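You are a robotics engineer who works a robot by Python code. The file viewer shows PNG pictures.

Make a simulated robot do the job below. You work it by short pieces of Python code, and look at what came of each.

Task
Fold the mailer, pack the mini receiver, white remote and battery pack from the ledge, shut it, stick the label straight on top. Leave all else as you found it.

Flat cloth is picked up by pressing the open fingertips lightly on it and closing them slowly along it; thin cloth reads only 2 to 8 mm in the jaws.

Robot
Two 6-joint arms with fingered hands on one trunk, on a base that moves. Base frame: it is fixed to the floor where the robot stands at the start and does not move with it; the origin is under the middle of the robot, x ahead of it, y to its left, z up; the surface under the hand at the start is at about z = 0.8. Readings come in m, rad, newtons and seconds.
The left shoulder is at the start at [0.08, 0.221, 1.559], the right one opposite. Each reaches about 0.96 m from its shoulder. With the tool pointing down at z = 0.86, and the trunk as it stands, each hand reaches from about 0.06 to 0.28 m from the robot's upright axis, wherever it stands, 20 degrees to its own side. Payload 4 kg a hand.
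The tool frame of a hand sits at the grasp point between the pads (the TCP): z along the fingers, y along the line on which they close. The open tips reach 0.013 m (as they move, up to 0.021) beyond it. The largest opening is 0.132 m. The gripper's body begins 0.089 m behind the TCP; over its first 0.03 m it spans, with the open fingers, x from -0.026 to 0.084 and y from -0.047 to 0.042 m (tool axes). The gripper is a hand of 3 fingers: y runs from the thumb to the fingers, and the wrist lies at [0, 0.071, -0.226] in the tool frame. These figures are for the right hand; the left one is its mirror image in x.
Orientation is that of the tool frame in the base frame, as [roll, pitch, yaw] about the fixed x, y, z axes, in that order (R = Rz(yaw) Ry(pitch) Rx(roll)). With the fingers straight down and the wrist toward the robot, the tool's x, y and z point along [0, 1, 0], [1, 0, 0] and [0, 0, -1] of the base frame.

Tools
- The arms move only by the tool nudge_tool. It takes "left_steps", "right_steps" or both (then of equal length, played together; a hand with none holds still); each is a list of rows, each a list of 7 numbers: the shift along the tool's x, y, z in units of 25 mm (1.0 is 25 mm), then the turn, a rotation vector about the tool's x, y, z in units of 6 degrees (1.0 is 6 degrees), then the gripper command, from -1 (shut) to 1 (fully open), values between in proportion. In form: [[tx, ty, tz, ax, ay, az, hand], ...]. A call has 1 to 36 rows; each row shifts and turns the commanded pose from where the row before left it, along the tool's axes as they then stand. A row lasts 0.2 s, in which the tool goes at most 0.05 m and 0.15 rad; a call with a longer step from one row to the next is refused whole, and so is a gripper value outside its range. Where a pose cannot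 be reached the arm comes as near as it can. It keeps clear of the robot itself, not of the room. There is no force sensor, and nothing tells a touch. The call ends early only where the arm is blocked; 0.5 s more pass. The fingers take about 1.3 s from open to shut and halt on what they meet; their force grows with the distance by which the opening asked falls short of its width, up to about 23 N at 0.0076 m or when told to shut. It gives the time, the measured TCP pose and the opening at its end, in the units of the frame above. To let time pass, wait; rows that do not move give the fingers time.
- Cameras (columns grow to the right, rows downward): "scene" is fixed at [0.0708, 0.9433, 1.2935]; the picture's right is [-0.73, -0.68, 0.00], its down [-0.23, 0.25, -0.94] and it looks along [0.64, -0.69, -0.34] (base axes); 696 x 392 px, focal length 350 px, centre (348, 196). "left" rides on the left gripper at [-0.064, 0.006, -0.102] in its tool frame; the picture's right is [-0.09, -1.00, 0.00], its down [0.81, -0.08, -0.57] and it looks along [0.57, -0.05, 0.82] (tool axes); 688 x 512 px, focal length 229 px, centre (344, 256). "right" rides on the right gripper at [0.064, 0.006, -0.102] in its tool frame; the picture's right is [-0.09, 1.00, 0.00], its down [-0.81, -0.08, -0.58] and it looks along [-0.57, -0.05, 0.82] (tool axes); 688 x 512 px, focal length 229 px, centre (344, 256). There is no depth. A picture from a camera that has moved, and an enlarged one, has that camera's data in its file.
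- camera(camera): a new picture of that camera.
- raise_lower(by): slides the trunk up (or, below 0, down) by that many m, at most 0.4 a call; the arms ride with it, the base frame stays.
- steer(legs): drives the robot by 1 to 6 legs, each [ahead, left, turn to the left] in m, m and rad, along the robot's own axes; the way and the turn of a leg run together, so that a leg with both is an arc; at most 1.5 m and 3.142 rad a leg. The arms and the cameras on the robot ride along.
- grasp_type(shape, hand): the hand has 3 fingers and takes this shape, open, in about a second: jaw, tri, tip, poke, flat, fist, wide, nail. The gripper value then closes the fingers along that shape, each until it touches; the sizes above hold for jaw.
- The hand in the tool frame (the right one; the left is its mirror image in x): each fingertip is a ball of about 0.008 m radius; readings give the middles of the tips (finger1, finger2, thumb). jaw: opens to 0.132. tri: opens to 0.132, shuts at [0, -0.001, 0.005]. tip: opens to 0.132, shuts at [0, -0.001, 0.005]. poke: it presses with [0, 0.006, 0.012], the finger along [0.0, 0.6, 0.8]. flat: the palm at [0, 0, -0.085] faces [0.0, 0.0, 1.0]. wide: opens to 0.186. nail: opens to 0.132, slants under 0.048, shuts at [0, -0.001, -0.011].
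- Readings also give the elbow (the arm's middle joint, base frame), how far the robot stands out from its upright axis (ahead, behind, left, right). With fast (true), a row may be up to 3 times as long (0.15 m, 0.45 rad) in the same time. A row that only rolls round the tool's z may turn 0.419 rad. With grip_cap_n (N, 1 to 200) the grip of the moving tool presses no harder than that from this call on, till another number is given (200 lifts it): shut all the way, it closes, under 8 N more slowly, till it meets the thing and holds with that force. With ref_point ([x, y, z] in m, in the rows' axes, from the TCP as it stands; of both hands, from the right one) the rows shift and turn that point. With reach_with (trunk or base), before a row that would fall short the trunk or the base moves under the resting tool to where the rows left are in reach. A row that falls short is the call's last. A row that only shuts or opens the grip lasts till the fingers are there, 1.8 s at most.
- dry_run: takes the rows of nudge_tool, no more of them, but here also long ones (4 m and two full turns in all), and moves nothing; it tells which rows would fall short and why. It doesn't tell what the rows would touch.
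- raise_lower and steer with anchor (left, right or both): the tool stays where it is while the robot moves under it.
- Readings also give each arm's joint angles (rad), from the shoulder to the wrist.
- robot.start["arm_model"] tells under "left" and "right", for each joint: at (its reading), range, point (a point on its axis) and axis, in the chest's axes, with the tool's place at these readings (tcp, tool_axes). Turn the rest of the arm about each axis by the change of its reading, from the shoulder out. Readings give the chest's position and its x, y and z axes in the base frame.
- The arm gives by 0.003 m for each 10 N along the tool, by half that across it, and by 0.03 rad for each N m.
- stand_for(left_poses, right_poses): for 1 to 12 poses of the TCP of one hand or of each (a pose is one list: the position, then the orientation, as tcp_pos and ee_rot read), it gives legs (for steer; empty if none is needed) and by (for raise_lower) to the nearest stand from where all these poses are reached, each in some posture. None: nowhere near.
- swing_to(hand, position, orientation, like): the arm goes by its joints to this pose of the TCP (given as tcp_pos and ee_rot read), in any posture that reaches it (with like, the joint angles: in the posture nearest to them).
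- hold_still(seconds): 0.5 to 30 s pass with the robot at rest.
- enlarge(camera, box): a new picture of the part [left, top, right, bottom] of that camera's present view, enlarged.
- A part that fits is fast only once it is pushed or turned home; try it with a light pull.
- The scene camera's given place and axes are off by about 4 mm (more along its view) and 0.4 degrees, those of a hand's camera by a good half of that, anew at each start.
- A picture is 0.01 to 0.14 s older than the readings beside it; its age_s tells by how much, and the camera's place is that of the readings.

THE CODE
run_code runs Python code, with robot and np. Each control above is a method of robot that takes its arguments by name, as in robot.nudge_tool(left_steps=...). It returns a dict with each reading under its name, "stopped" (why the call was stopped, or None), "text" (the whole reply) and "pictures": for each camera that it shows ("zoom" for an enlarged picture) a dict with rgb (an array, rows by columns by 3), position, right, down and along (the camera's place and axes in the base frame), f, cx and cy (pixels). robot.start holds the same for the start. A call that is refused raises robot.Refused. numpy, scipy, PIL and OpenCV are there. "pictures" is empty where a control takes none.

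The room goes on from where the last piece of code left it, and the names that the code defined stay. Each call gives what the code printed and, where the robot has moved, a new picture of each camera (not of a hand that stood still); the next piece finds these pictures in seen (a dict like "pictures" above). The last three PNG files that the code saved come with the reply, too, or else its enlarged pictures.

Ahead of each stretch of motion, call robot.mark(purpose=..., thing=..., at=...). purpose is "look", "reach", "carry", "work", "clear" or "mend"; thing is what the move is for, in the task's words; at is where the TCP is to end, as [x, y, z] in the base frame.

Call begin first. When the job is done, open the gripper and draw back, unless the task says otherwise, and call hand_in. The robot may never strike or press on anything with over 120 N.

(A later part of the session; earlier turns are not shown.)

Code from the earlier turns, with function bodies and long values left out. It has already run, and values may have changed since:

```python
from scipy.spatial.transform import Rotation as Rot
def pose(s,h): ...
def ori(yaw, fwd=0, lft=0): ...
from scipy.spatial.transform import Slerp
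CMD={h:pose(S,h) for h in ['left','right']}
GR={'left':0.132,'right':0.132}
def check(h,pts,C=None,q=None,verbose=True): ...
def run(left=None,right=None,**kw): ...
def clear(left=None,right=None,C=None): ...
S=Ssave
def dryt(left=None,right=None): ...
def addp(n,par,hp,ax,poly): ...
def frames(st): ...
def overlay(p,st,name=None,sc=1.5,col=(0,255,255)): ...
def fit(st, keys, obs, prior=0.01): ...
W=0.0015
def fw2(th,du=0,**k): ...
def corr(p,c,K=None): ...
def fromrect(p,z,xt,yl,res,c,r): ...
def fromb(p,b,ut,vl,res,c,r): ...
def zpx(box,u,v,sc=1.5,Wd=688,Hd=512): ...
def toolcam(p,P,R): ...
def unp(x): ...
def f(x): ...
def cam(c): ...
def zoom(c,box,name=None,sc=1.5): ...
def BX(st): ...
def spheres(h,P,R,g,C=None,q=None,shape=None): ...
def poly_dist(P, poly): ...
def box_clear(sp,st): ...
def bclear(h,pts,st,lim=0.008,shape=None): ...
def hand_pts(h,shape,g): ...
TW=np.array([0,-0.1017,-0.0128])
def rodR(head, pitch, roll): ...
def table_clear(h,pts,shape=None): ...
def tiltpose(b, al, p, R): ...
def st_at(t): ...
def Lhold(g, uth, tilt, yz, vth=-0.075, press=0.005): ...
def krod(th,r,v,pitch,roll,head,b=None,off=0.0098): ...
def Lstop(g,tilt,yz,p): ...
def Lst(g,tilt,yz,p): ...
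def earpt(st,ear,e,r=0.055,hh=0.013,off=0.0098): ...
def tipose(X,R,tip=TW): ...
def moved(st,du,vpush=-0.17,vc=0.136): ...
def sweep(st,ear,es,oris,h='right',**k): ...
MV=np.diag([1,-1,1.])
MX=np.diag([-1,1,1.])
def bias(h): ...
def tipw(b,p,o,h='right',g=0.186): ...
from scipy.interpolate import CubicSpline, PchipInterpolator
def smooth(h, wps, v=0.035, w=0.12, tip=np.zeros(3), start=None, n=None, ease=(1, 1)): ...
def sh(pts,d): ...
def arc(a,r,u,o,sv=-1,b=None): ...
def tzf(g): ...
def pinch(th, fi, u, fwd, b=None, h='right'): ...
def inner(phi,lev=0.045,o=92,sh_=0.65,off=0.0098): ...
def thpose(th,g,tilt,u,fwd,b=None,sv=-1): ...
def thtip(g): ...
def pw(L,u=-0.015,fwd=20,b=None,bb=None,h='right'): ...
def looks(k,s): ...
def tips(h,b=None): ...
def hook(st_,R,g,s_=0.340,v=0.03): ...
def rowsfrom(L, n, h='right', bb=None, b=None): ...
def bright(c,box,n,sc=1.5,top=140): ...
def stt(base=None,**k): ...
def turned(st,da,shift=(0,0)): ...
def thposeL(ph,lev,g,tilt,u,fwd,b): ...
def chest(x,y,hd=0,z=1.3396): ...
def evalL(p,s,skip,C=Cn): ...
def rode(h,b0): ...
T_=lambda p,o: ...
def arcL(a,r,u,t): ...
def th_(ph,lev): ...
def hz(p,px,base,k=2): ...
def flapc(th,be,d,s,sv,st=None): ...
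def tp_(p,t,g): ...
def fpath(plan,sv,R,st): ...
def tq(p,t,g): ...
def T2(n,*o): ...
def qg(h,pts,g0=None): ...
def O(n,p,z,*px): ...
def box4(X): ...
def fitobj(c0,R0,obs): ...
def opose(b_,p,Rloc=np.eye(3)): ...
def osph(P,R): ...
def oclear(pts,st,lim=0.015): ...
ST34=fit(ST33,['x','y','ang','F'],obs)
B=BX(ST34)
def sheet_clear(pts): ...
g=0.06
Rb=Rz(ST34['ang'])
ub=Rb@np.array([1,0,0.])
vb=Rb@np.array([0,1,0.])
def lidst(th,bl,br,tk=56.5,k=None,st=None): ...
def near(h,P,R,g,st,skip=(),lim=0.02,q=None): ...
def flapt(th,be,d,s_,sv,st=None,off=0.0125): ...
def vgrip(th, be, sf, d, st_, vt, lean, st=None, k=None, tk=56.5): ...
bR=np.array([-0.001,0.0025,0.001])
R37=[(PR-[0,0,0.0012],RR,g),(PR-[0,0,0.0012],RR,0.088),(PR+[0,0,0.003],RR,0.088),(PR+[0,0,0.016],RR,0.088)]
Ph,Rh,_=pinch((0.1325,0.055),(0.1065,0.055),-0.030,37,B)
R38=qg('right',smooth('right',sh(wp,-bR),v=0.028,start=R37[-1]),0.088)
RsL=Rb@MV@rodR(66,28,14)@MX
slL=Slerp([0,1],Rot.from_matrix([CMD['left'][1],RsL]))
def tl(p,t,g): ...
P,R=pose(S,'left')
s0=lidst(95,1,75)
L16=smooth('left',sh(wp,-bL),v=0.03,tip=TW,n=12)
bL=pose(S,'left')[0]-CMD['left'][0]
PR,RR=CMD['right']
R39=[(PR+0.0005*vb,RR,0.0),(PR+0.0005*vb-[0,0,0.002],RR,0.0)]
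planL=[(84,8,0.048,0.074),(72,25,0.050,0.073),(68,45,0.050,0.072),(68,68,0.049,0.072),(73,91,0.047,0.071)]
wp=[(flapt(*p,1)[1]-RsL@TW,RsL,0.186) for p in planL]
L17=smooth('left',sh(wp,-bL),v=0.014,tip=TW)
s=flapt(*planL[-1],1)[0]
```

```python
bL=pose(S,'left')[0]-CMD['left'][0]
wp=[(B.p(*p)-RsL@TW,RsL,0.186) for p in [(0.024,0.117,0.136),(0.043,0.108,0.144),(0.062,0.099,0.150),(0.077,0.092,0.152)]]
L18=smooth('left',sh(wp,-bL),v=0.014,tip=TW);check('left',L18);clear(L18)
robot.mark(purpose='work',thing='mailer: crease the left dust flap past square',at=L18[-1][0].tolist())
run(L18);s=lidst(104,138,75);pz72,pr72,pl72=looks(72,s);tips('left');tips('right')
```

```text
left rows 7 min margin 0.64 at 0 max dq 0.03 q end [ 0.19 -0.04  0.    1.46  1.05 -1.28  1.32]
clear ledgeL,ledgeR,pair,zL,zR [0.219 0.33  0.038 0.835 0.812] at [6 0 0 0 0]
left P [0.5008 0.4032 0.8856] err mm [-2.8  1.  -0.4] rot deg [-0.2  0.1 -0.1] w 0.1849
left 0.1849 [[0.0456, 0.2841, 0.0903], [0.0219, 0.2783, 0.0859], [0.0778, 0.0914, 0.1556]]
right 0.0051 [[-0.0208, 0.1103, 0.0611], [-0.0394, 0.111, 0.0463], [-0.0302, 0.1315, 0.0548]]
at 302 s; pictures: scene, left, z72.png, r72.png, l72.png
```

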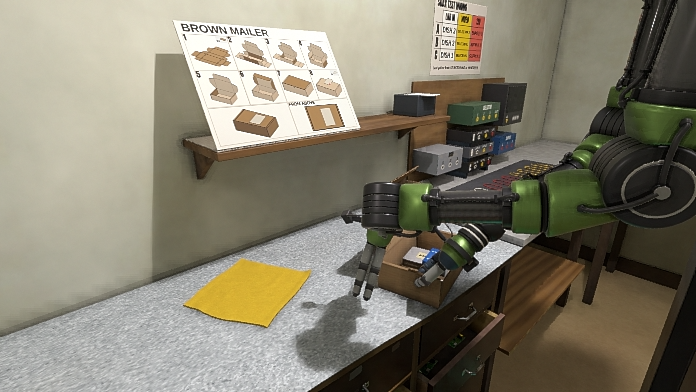

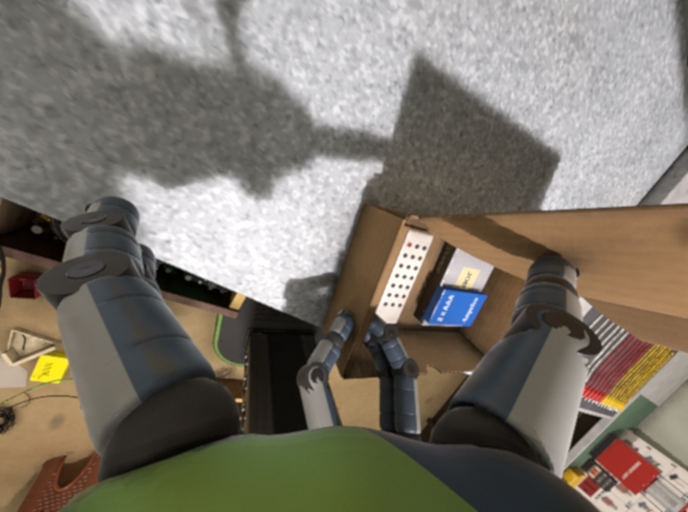

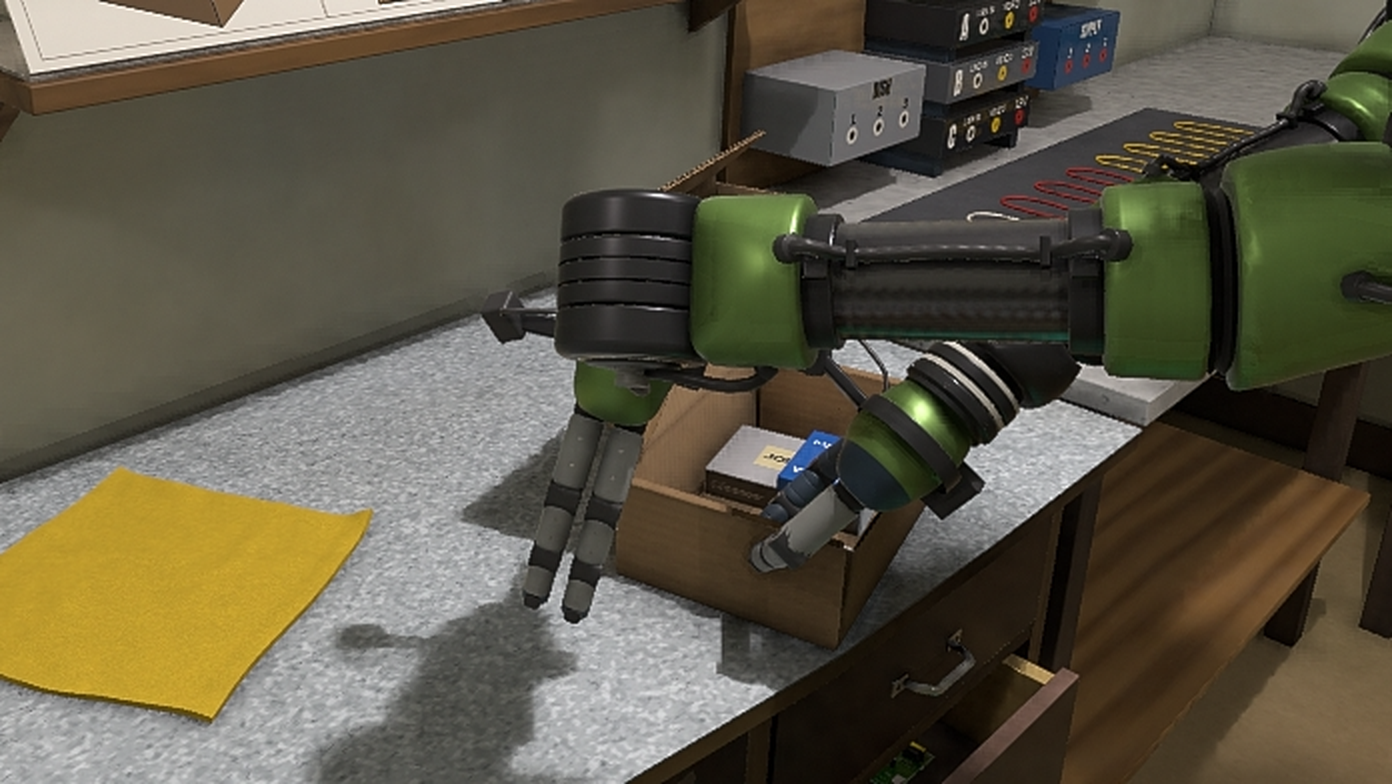

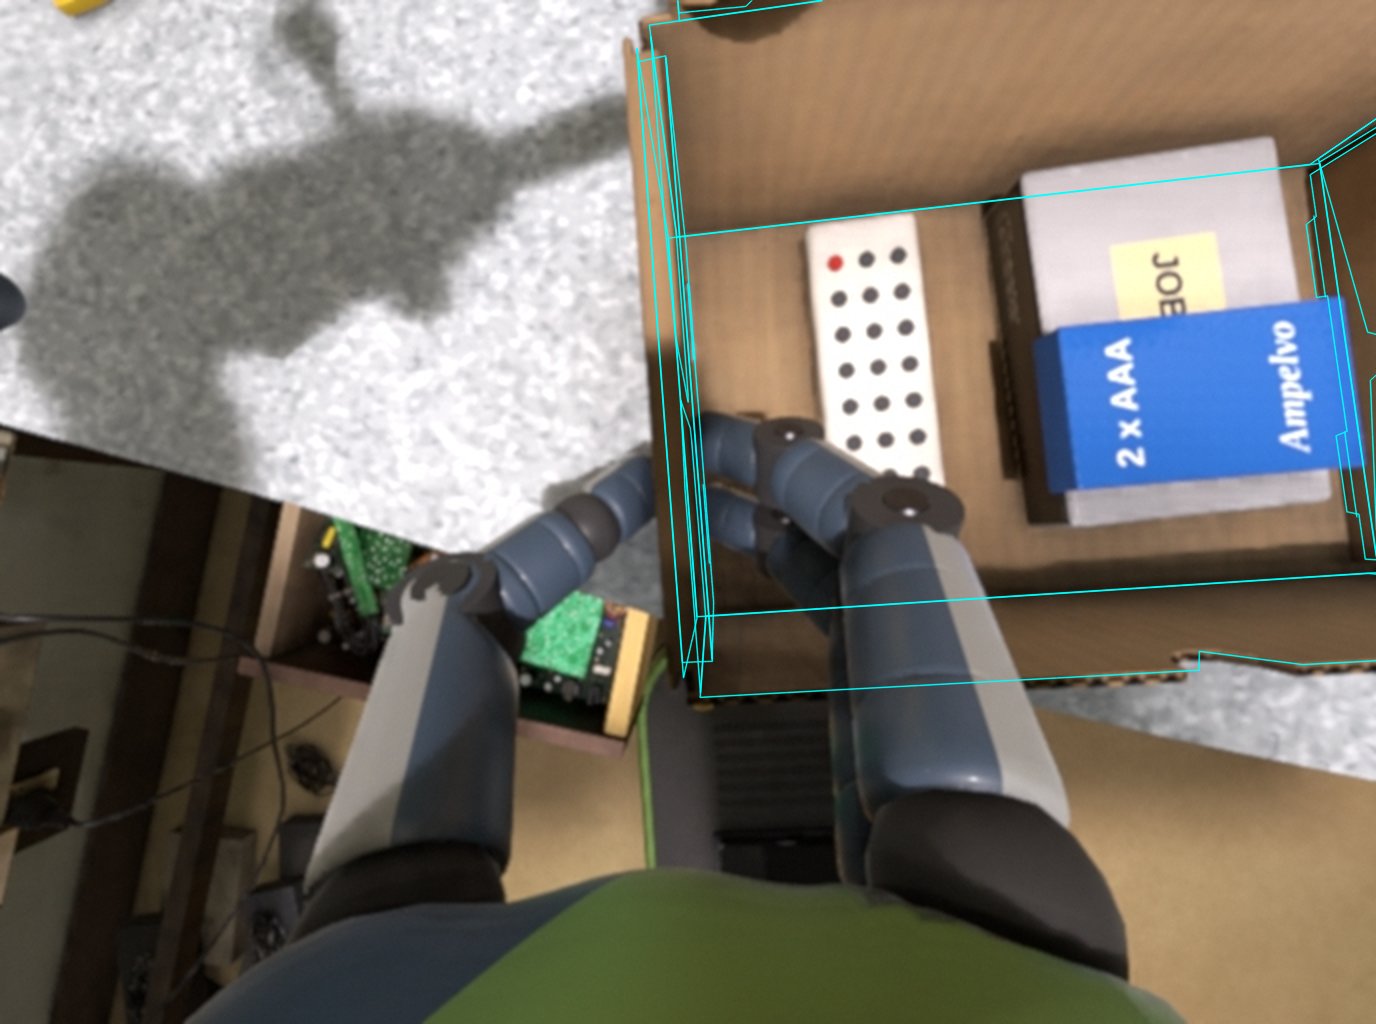

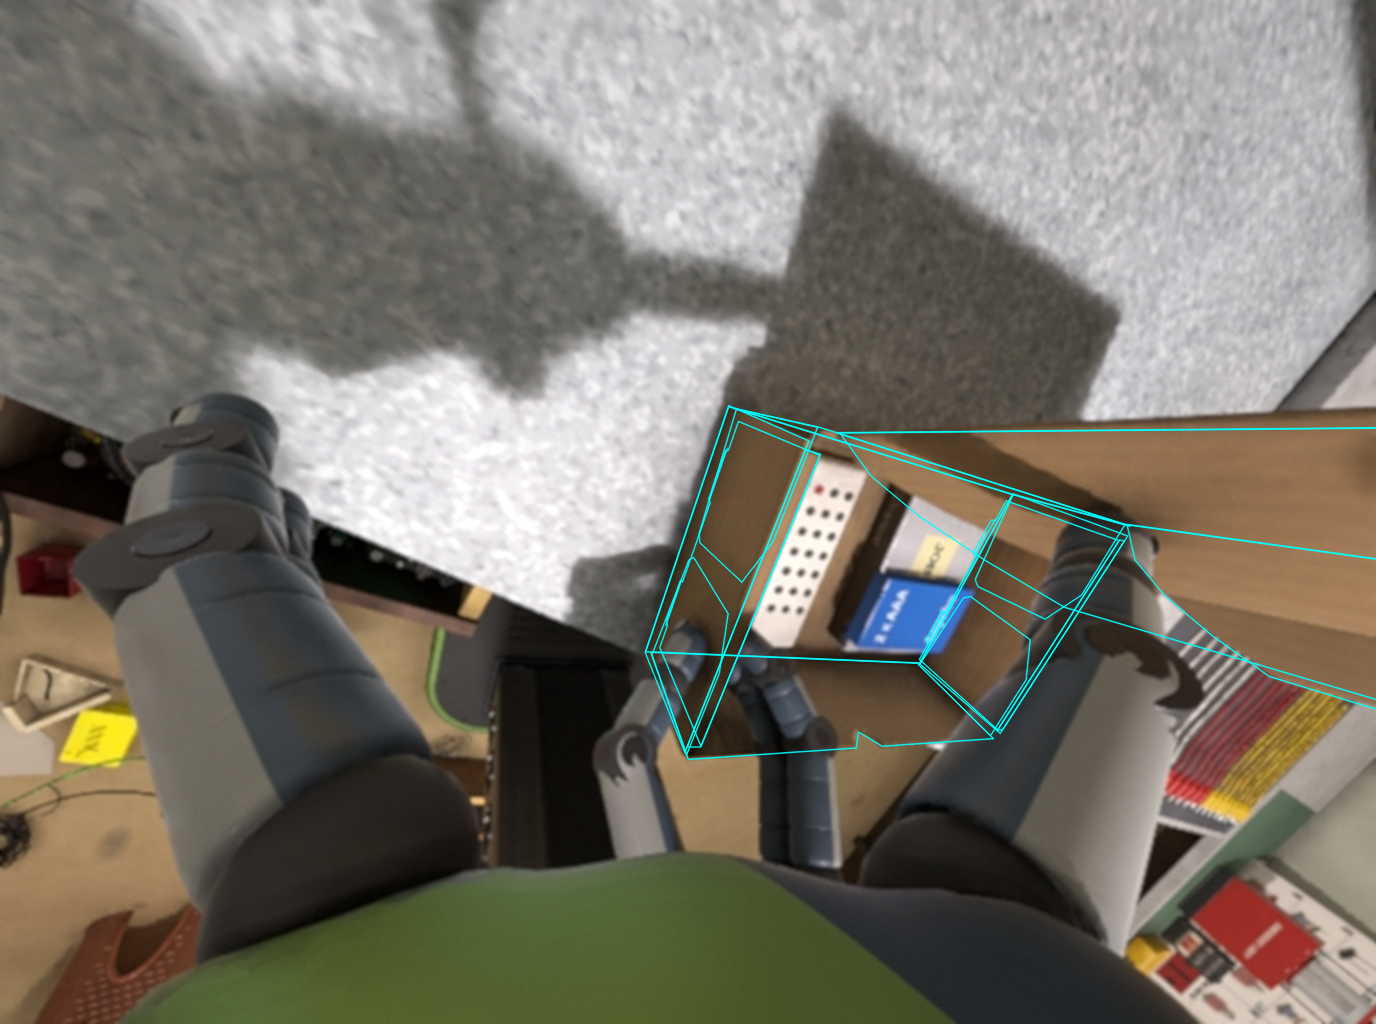

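```python
bL=pose(S,'left')[0]-CMD['left'][0];bR=np.array([-0.002,0.0025,0.001])
def rodL(th,be,d,s_,R=None,off=0.0125,st=None): R=RsL if R is None else R;return (flapt(th,be,d,s_,1,st,off)[1]-R@TW,R,0.186)
wp=[rodL(98,112,0.034,0.085),rodL(95,88,0.035,0.097),rodL(95,68,0.035,0.105)]
L19=smooth('left',sh(wp,-bL),v=0.012,tip=TW);print(len(L19),[B.inv(p+r@TW).round(3).tolist() for p,r,g_ in wp])
PR,RR=CMD['right']
_,(Pv,Rv,gv)=vgrip(95,74,0.115,0.035,0.115,-0.085,-15);print(B.inv(Pv),gv,np.degrees(Rot.from_matrix(RR.T@Rv).magnitude()))
slv=Slerp([0,1],Rot.from_matrix([RR,Rv]));r_=lambda t:slv(t).as_matrix();gv0=gv+0.012
R40=[(PR+[0,0,0.002],RR,0.04),(PR+[0,0,0.012]-0.002*ub,RR,0.04)]
wp=[(B.p(-0.045,0.116,0.105),r_(0.0),0.04),(B.p(-0.06,0.04,0.125),r_(0.12),0.04),(B.p(-0.062,-0.10,0.145),r_(0.4),0.04),(B.p(-0.015,-0.205,0.17),r_(0.72),0.048),(B.p(0.07,-0.215,0.19),r_(0.95),gv0),(Pv+0.012*ub-0.05*vb,Rv,gv0),(Pv,Rv,gv0)]
R41=qg('right',smooth('right',sh(wp,-bR),v=0.038,start=R40[-1]),0.04)
s0=lidst(95,70,75);check('right',R40+R41);bclear('right',sh(R41,bR),s0,lim=0.02);bclear('right',sh(R41[:-2],bR),s0,lim=0.02);table_clear('right',R41);clear(L19[-1:],R40+R41);print([round(p[2],3) for p in R41])
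n=len(L19);RR_=[(PR,RR,0.0)]*n+R40+R41;print(dryt(L19+L19[-1:]*(len(RR_)-n),RR_))
```

```text
7 [[0.059, 0.111, 0.16], [0.057, 0.126, 0.171], [0.064, 0.137, 0.178]]
[ 0.0884 -0.1115  0.1895] 0.043317620908761324 59.84184366735975
right rows 19 min margin 0.37 at 14 max dq 0.18 q end [-0.    0.26  0.    1.42  0.71 -1.5   2.21]
right near: {'lid': '3mm row16 sph25', 'tuck': '14mm row16 sph28', 'oL': '19mm row0 sph25', 'sL': '16mm row0 sph16', 'iL': '16mm row0 sph16', 'dR': '5mm row16 sph16'}
right near: {'oL': '19mm row0 sph25', 'sL': '16mm row0 sph16', 'iL': '16mm row0 sph16'}
right table clear 71mm row0 sph24
clear ledgeL,ledgeR,pair,zL,zR [0.232 0.027 0.082 0.882 0.814] at [ 0 16  0  0  0]
[0.04, 0.04, 0.04, 0.04, 0.04, 0.04, 0.04, 0.04, 0.04, 0.046, 0.046, 0.051, 0.051, 0.055, 0.055, 0.055, 0.055]
every row is in reach
at 302 s; pictures: scene
```

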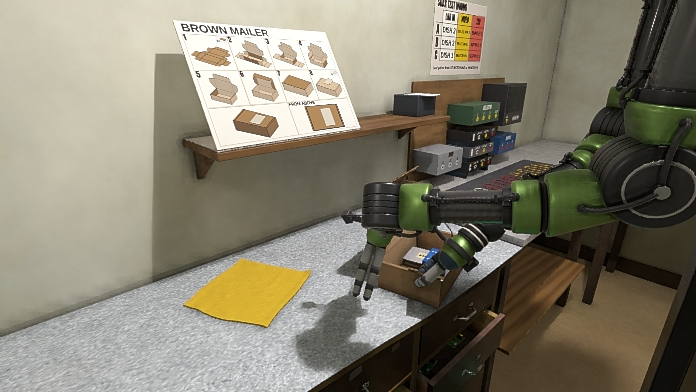

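```python
robot.mark(purpose='clear',thing='mailer: ease off the left dust flap',at=L19[-1][0].tolist());run(L19)
robot.mark(purpose='reach',thing='mailer: lid and right dust flap',at=Pv.tolist());run(None,R40+R41,grip_cap_n=23)
pz73,pr73,pl73=looks(73,s0);tips('left');tips('right')
```

```text
left P [0.4811 0.4429 0.9118] err mm [-1.4 -0.2 -0.6] rot deg [-0.1  0.2  0.2] w 0.1849
right P [0.5843 0.117  0.9648] err mm [-0.4  1.5 -0.7] rot deg [-0.  -0.3  0.3] w 0.0551
left 0.1849 [[0.0326, 0.3271, 0.1185], [0.0088, 0.3211, 0.1142], [0.0658, 0.1344, 0.1817]]
right 0.0551 [[0.0807, -0.1479, 0.1794], [0.0601, -0.1377, 0.1846], [0.1079, -0.0806, 0.184]]
at 308 s; pictures: scene, right, left, z73.png, r73.png, l73.png
```

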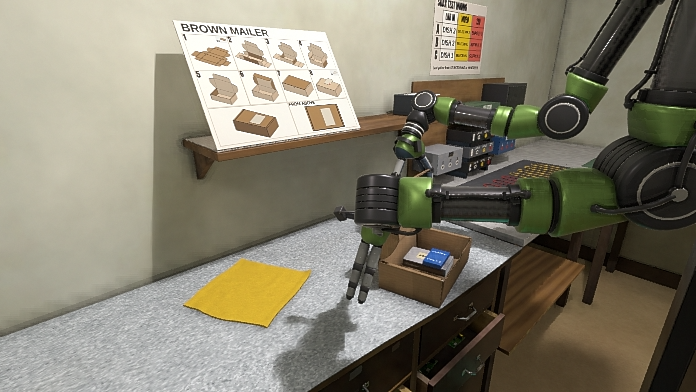

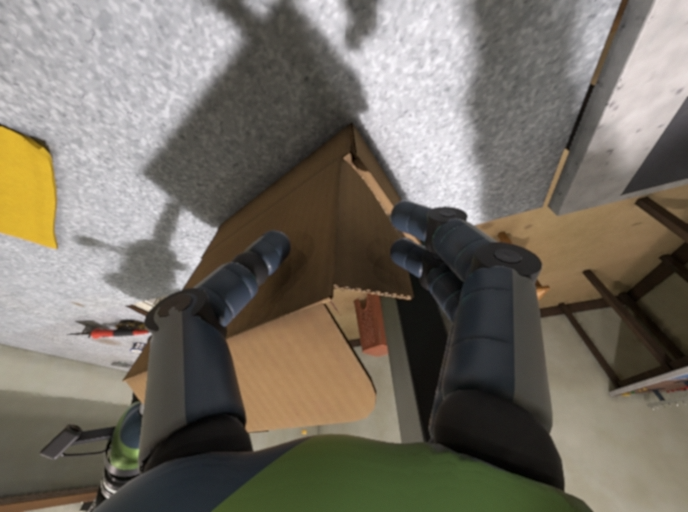

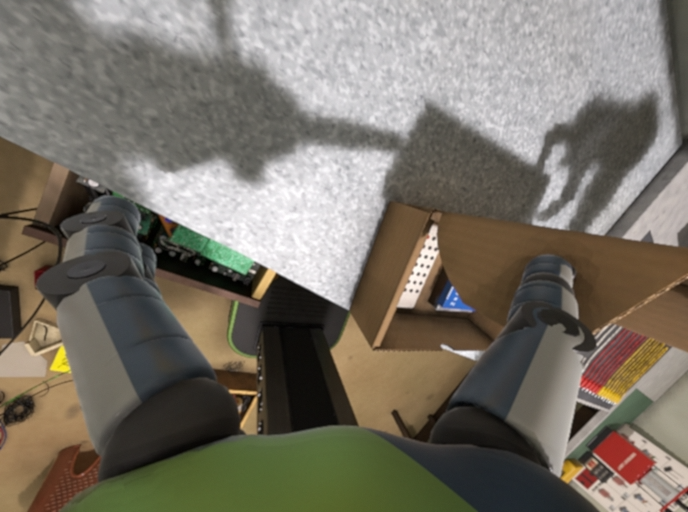

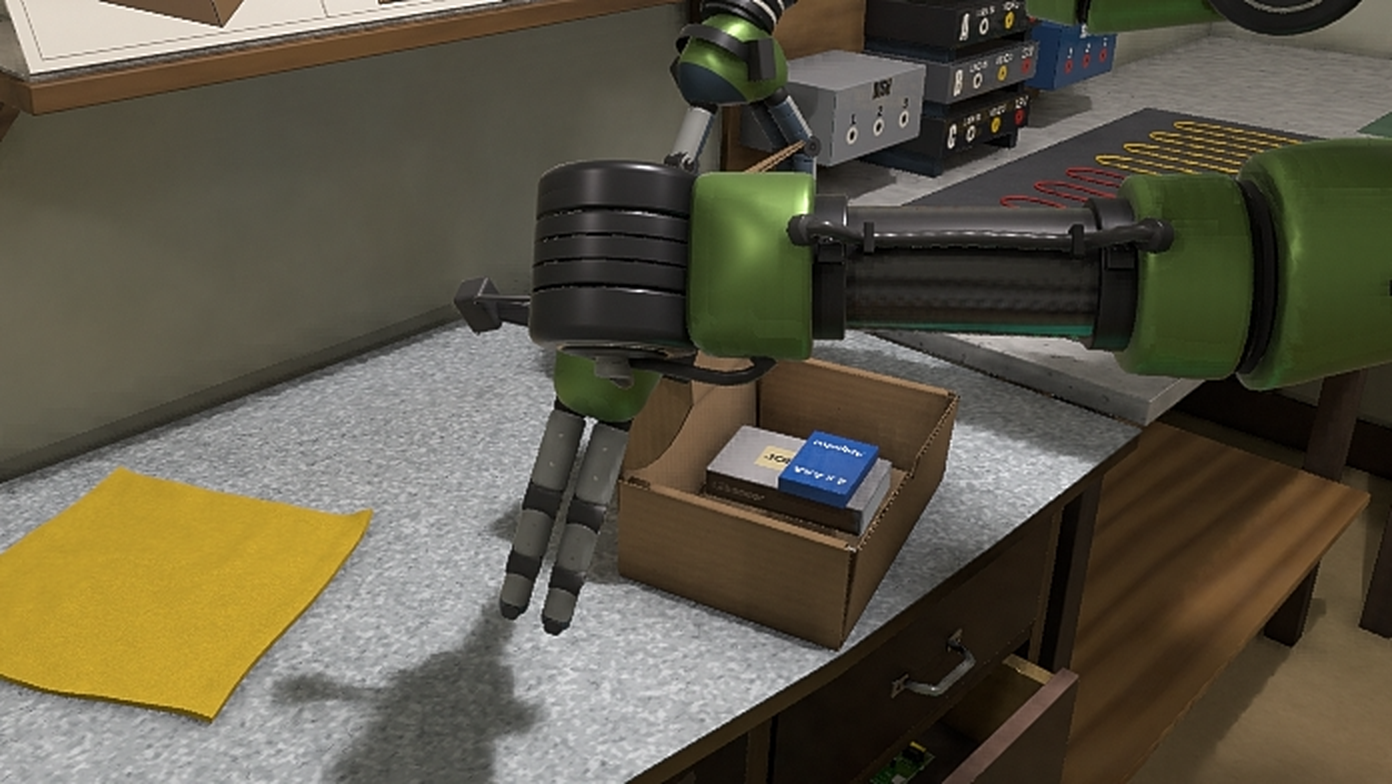

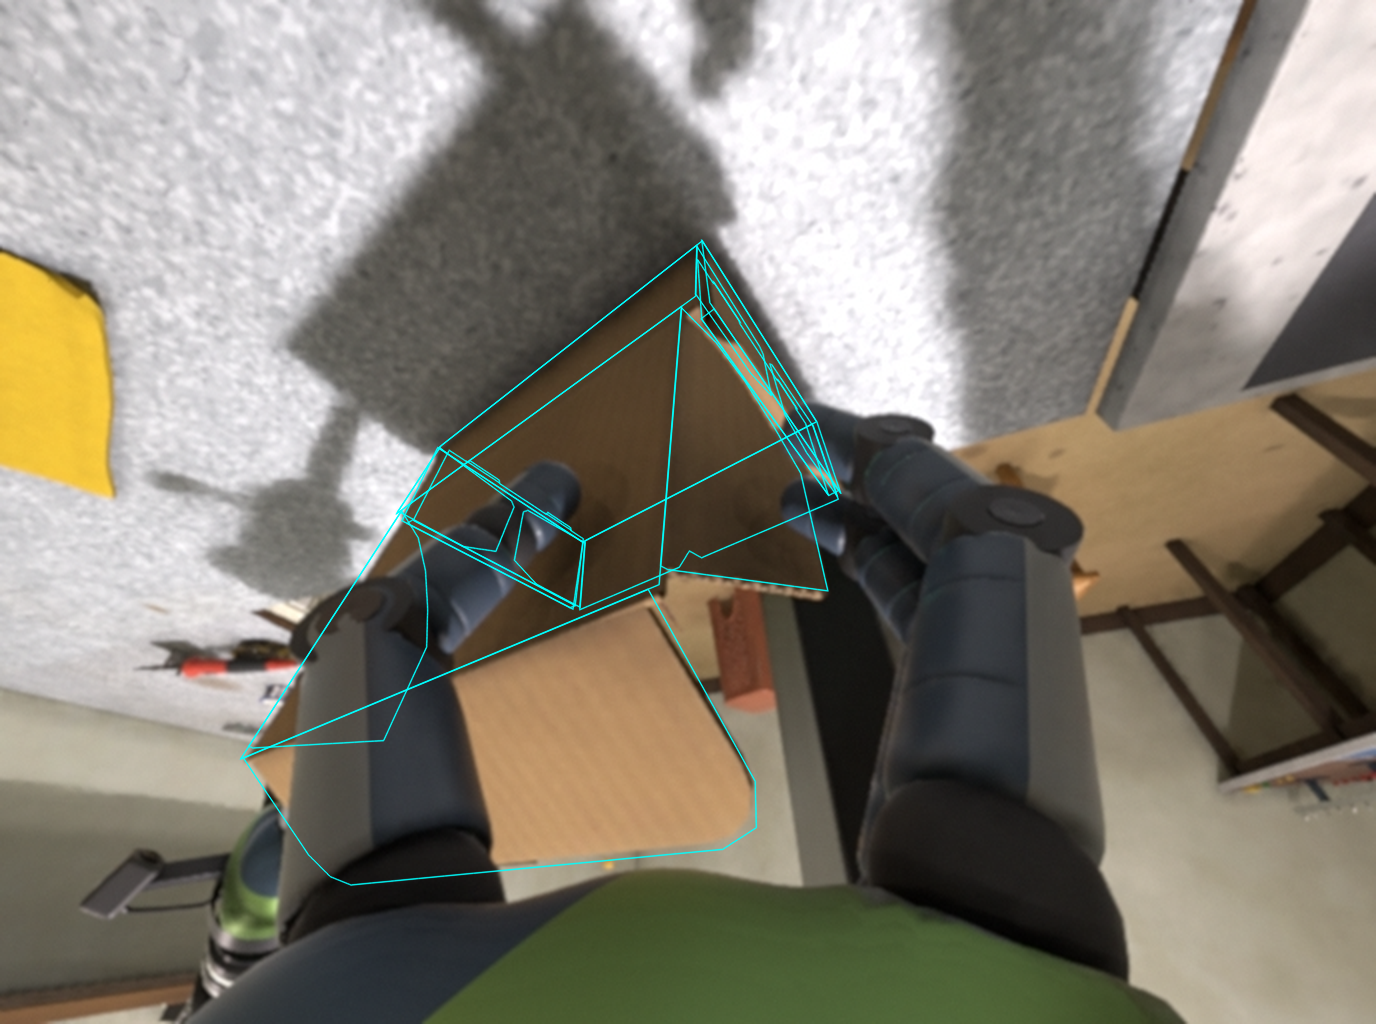

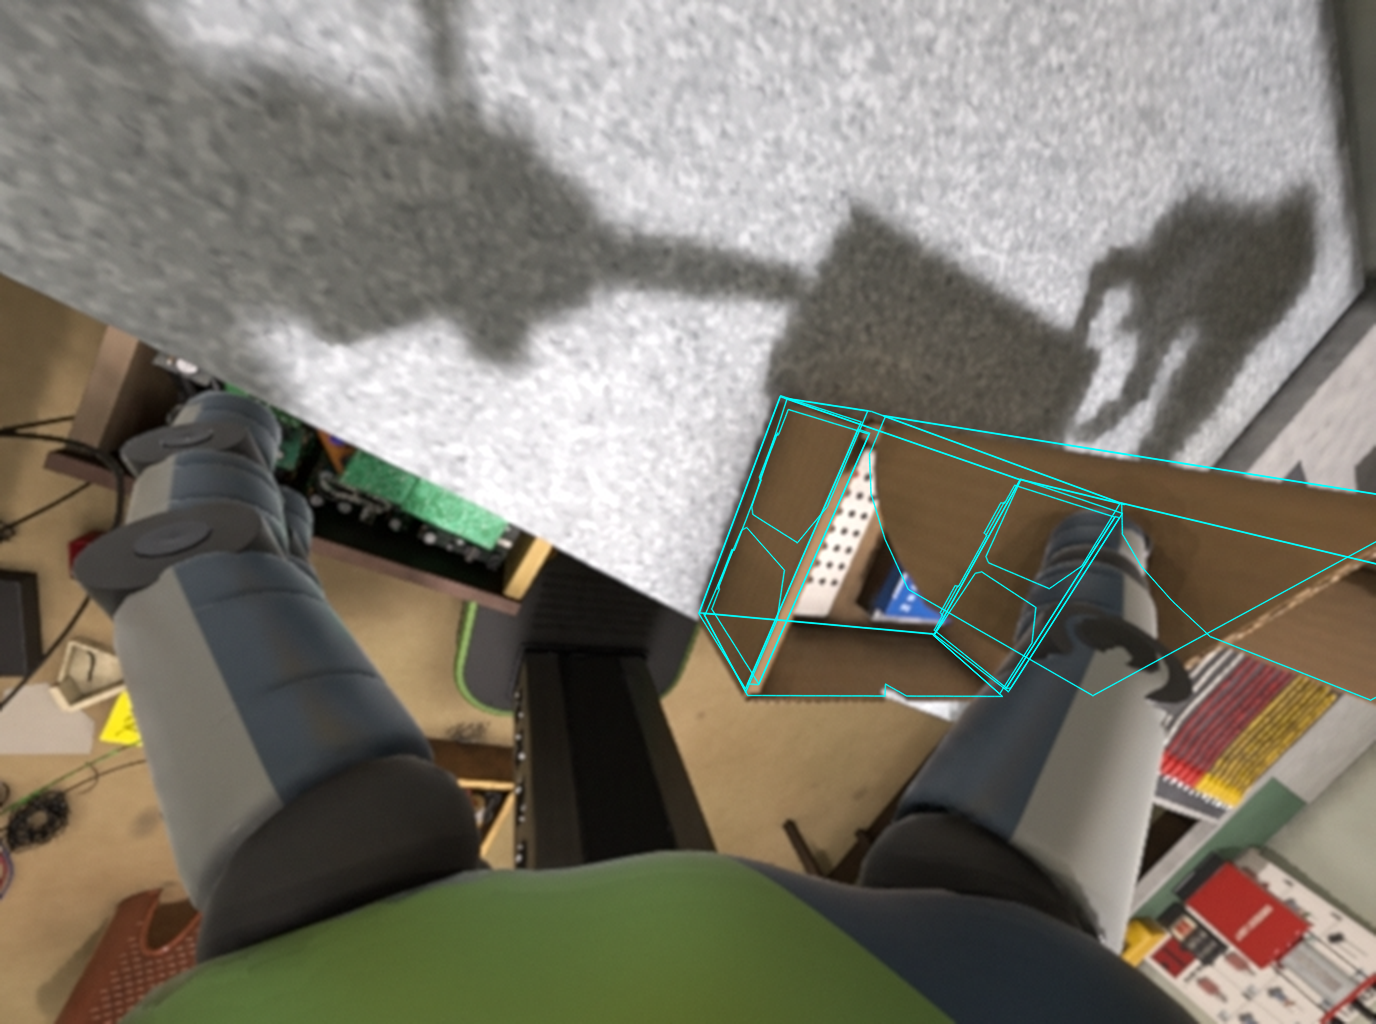

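```python
bL=pose(S,'left')[0]-CMD['left'][0];bR=pose(S,'right')[0]-CMD['right'][0]
ST35=stt(ST34,x=0.4755,y=0.2118)
def closing(keys,n,st=None):
    # keys: rows of (theta, betaL, betaR, thumb s, thumb v)
    K_=np.array(keys,float);t=np.linspace(0,1,len(K_));f=PchipInterpolator(t,K_);Ls=[];Rs_=[]
    for th,bl,br,ts,tv in f(np.linspace(0,1,n+1)[1:]):
        Ls.append(rodL(th,bl,0.035,0.105,st=st));Rs_.append(vgrip(th,br,0.115,0.035,ts,tv,-15,st=st)[1])
    return sh(Ls,-bL),sh(Rs_,-bR)
L20,R42=closing([(95,70,72,0.115,-0.085),(91,86,90,0.115,-0.085),(84,98,102,0.115,-0.085),(75,99,103,0.107,-0.083)],9,ST35)
gq=np.median([p[2] for p in R42[3:]]);print([round(p[2],4) for p in R42],gq)
R42=[(p,r,0.046 if i==0 else (0.041 if i==1 else gq)) for i,(p,r,g_) in enumerate(R42)]
check('left',L20);check('right',R42);clear(L20,R42);d=dryt(L20,R42);print(d)
if 'short' not in d:
    robot.mark(purpose='work',thing='mailer: press both dust flaps in and lower the lid',at=R42[-1][0].tolist())
    run(L20,R42);s=lidst(75,99,100,st=ST35);pz74,pr74,pl74=looks(74,s);tips('left');tips('right')
```

```text
[np.float64(0.0424), np.float64(0.041), np.float64(0.0397), np.float64(0.0383), np.float64(0.037), np.float64(0.0363), np.float64(0.0363), np.float64(0.0367), np.float64(0.0377)] 0.03685445157526566
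left rows 9 min margin 0.58 at 0 max dq 0.02 q end [ 0.31 -0.2   0.    1.64  1.04 -1.4   1.28]
right rows 9 min margin 0.53 at 0 max dq 0.04 q end [ 0.03 -0.    0.    1.68  0.78 -1.29  2.32]
clear ledgeL,ledgeR,pair,zL,zR [0.237 0.047 0.188 0.865 0.933] at [0 0 8 8 8]
every row is in reach
left P [0.4346 0.4162 0.8965] err mm [-0.5 -1.2  0.6] rot deg [-0.1  0.1  0.3] w 0.1832
right P [0.5326 0.1169 0.9565] err mm [-1.   1.3  0.7] rot deg [ 0.2 -0.5  0. ] w 0.029
left 0.1832 [[-0.0178, 0.3088, 0.1013], [-0.0415, 0.3028, 0.0969], [0.0157, 0.118, 0.1629]]
right 0.029 [[0.032, -0.125, 0.1686], [0.0139, -0.1108, 0.174], [0.0544, -0.0864, 0.1781]]
at 310 s; pictures: scene, right, left, z74.png, r74.png, l74.png
```

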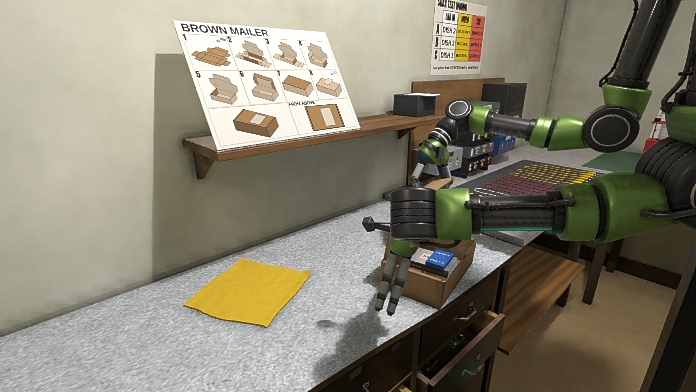

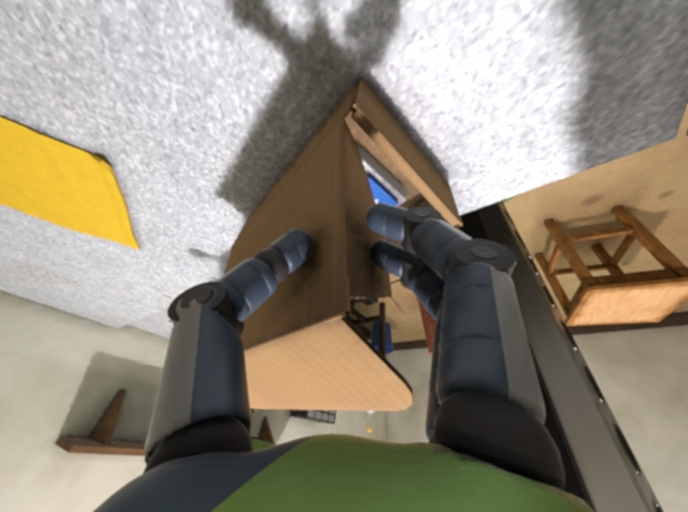

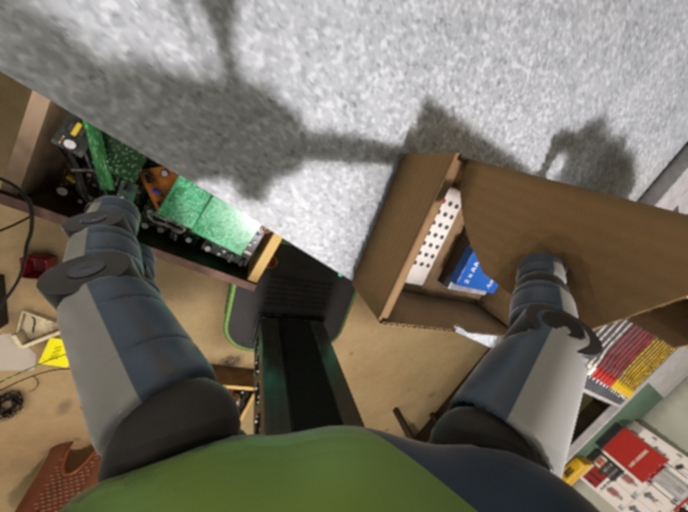

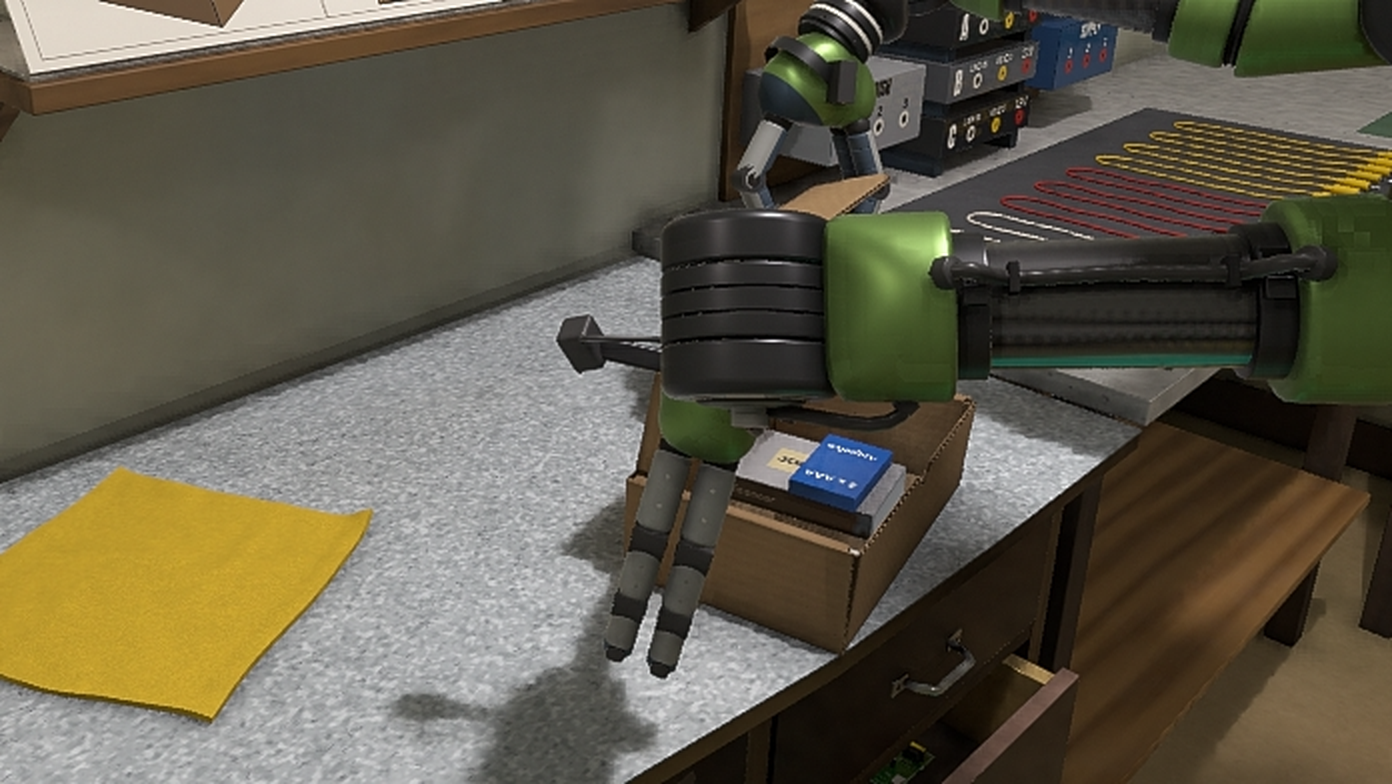

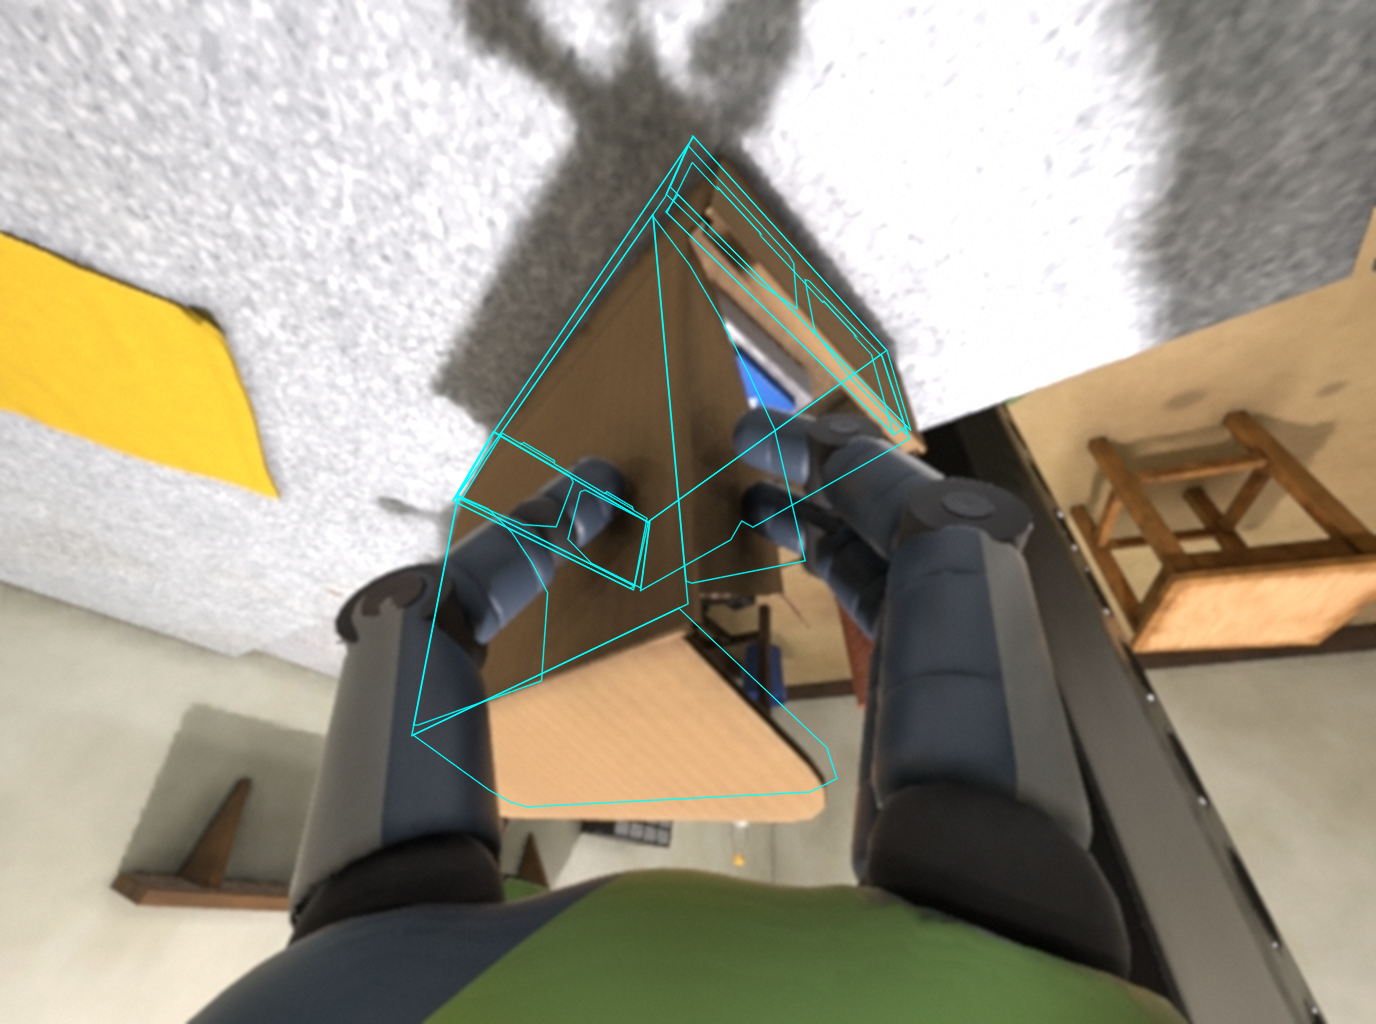

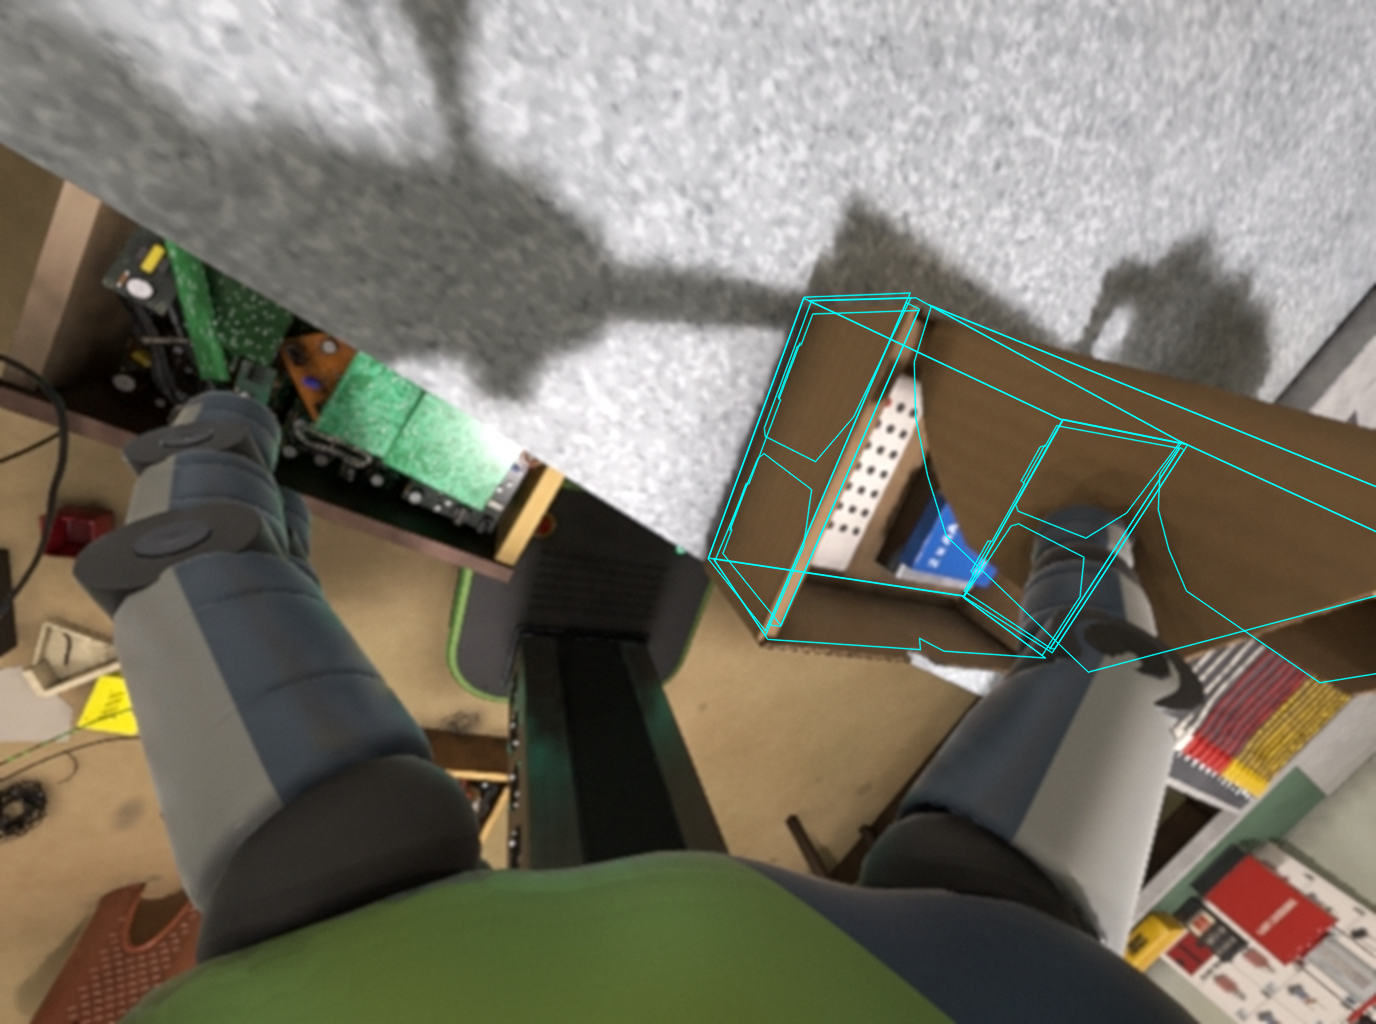

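```python
obs=[(pr74,2,'oR',(0.077,-0.123,-W),(724,160)),(pr74,2,'oR',(0.077,-0.196,0),(710,210)),(pr74,2,'oR',(-0.077,-0.196,0),(922,448)),(pr74,2,'tuck',(0.298,-0.109,-W),(685,632)),(pr74,2,'dR',(0.27,-0.1765,0),(781,593)),(pr74,2,'tuck',((0.365,0.09,0),(0.365,-0.09,0)),(650,820)),
(pl74,2,'oL',(0.077,0.123,-W),(808,307)),(pl74,2,'oL',(0.077,0.196,0),(915,307)),(pl74,2,'oL',(-0.077,0.196,0),(763,641)),(pl74,2,'dL',((0.16,0.112,-W),(0.29,0.112,-W)),(1376,430)),(pl74,2,'dL',((0.27,0.1765,0),(0.293,0.114,0)),(1250,633)),(pl74,2,'dL',((0.192,0.164,0),(0.213,0.1765,0)),(965,535)),(pl74,2,'F',((-0.1495,0.1,0),(-0.1495,-0.1,0)),(1000,668)),
(pz74,2,'oL',(-0.077,0.123,-W),(842,652)),(pz74,2,'F',(-0.1495,-0.1195,0),(974,402))]
ST36=fit(stt(s,dR=112),['x','y','ang','F','K','lid','tuck','dR','dL'],obs);B=BX(ST36);print('theta',180-ST36['K']-ST36['lid'])
overlay(pr74,ST36,'o1.png',2);overlay(pl74,ST36,'o2.png',2);za=bright('left',[430,135,510,215],'za.png',1.5,top=150)
T=frames(ST36);loc=lambda X,n:((X-T[n][:3,3])@T[n][:3,:3]).round(4)
P,R=pose(S,'right');f=[P+R@np.array(x) for x in S['right_fingertips']];print(loc(f[0],'dR'),loc(f[1],'dR'),loc(f[2],'lid'));P,R=pose(S,'left');print(loc(P+R@np.array(S['left_fingertips'][2]),'dL'));print(S['right_fingertips'],GR)
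```

```text
{'x': 0.466, 'y': 0.2089, 'ang': 7.8, 'F': 87.4, 'K': 88.6, 'lid': 11.1, 'tuck': 58.2, 'dR': 110.3, 'dL': 99.6} res mm [3.2 0.4 0.6 2.2 0.2 0.  1.3 1.  2.4 0.8 0.7 0.1 0.8 2.1 0.7]
theta 80.26878928612618
[ 0.2505 -0.1217 -0.0141] [ 0.2589 -0.1427 -0.0077] [ 0.2563 -0.0824 -0.008 ]
[ 0.2494  0.1516 -0.0149]
[[0.0118, 0.0214, 0.0051], [-0.0117, 0.0232, 0.0054], [0.0002, -0.0227, 0.0047]] {'left': 0.186, 'right': np.float64(0.03685445157526566)}
at 310 s; pictures: o1.png, o2.png, za.png
```

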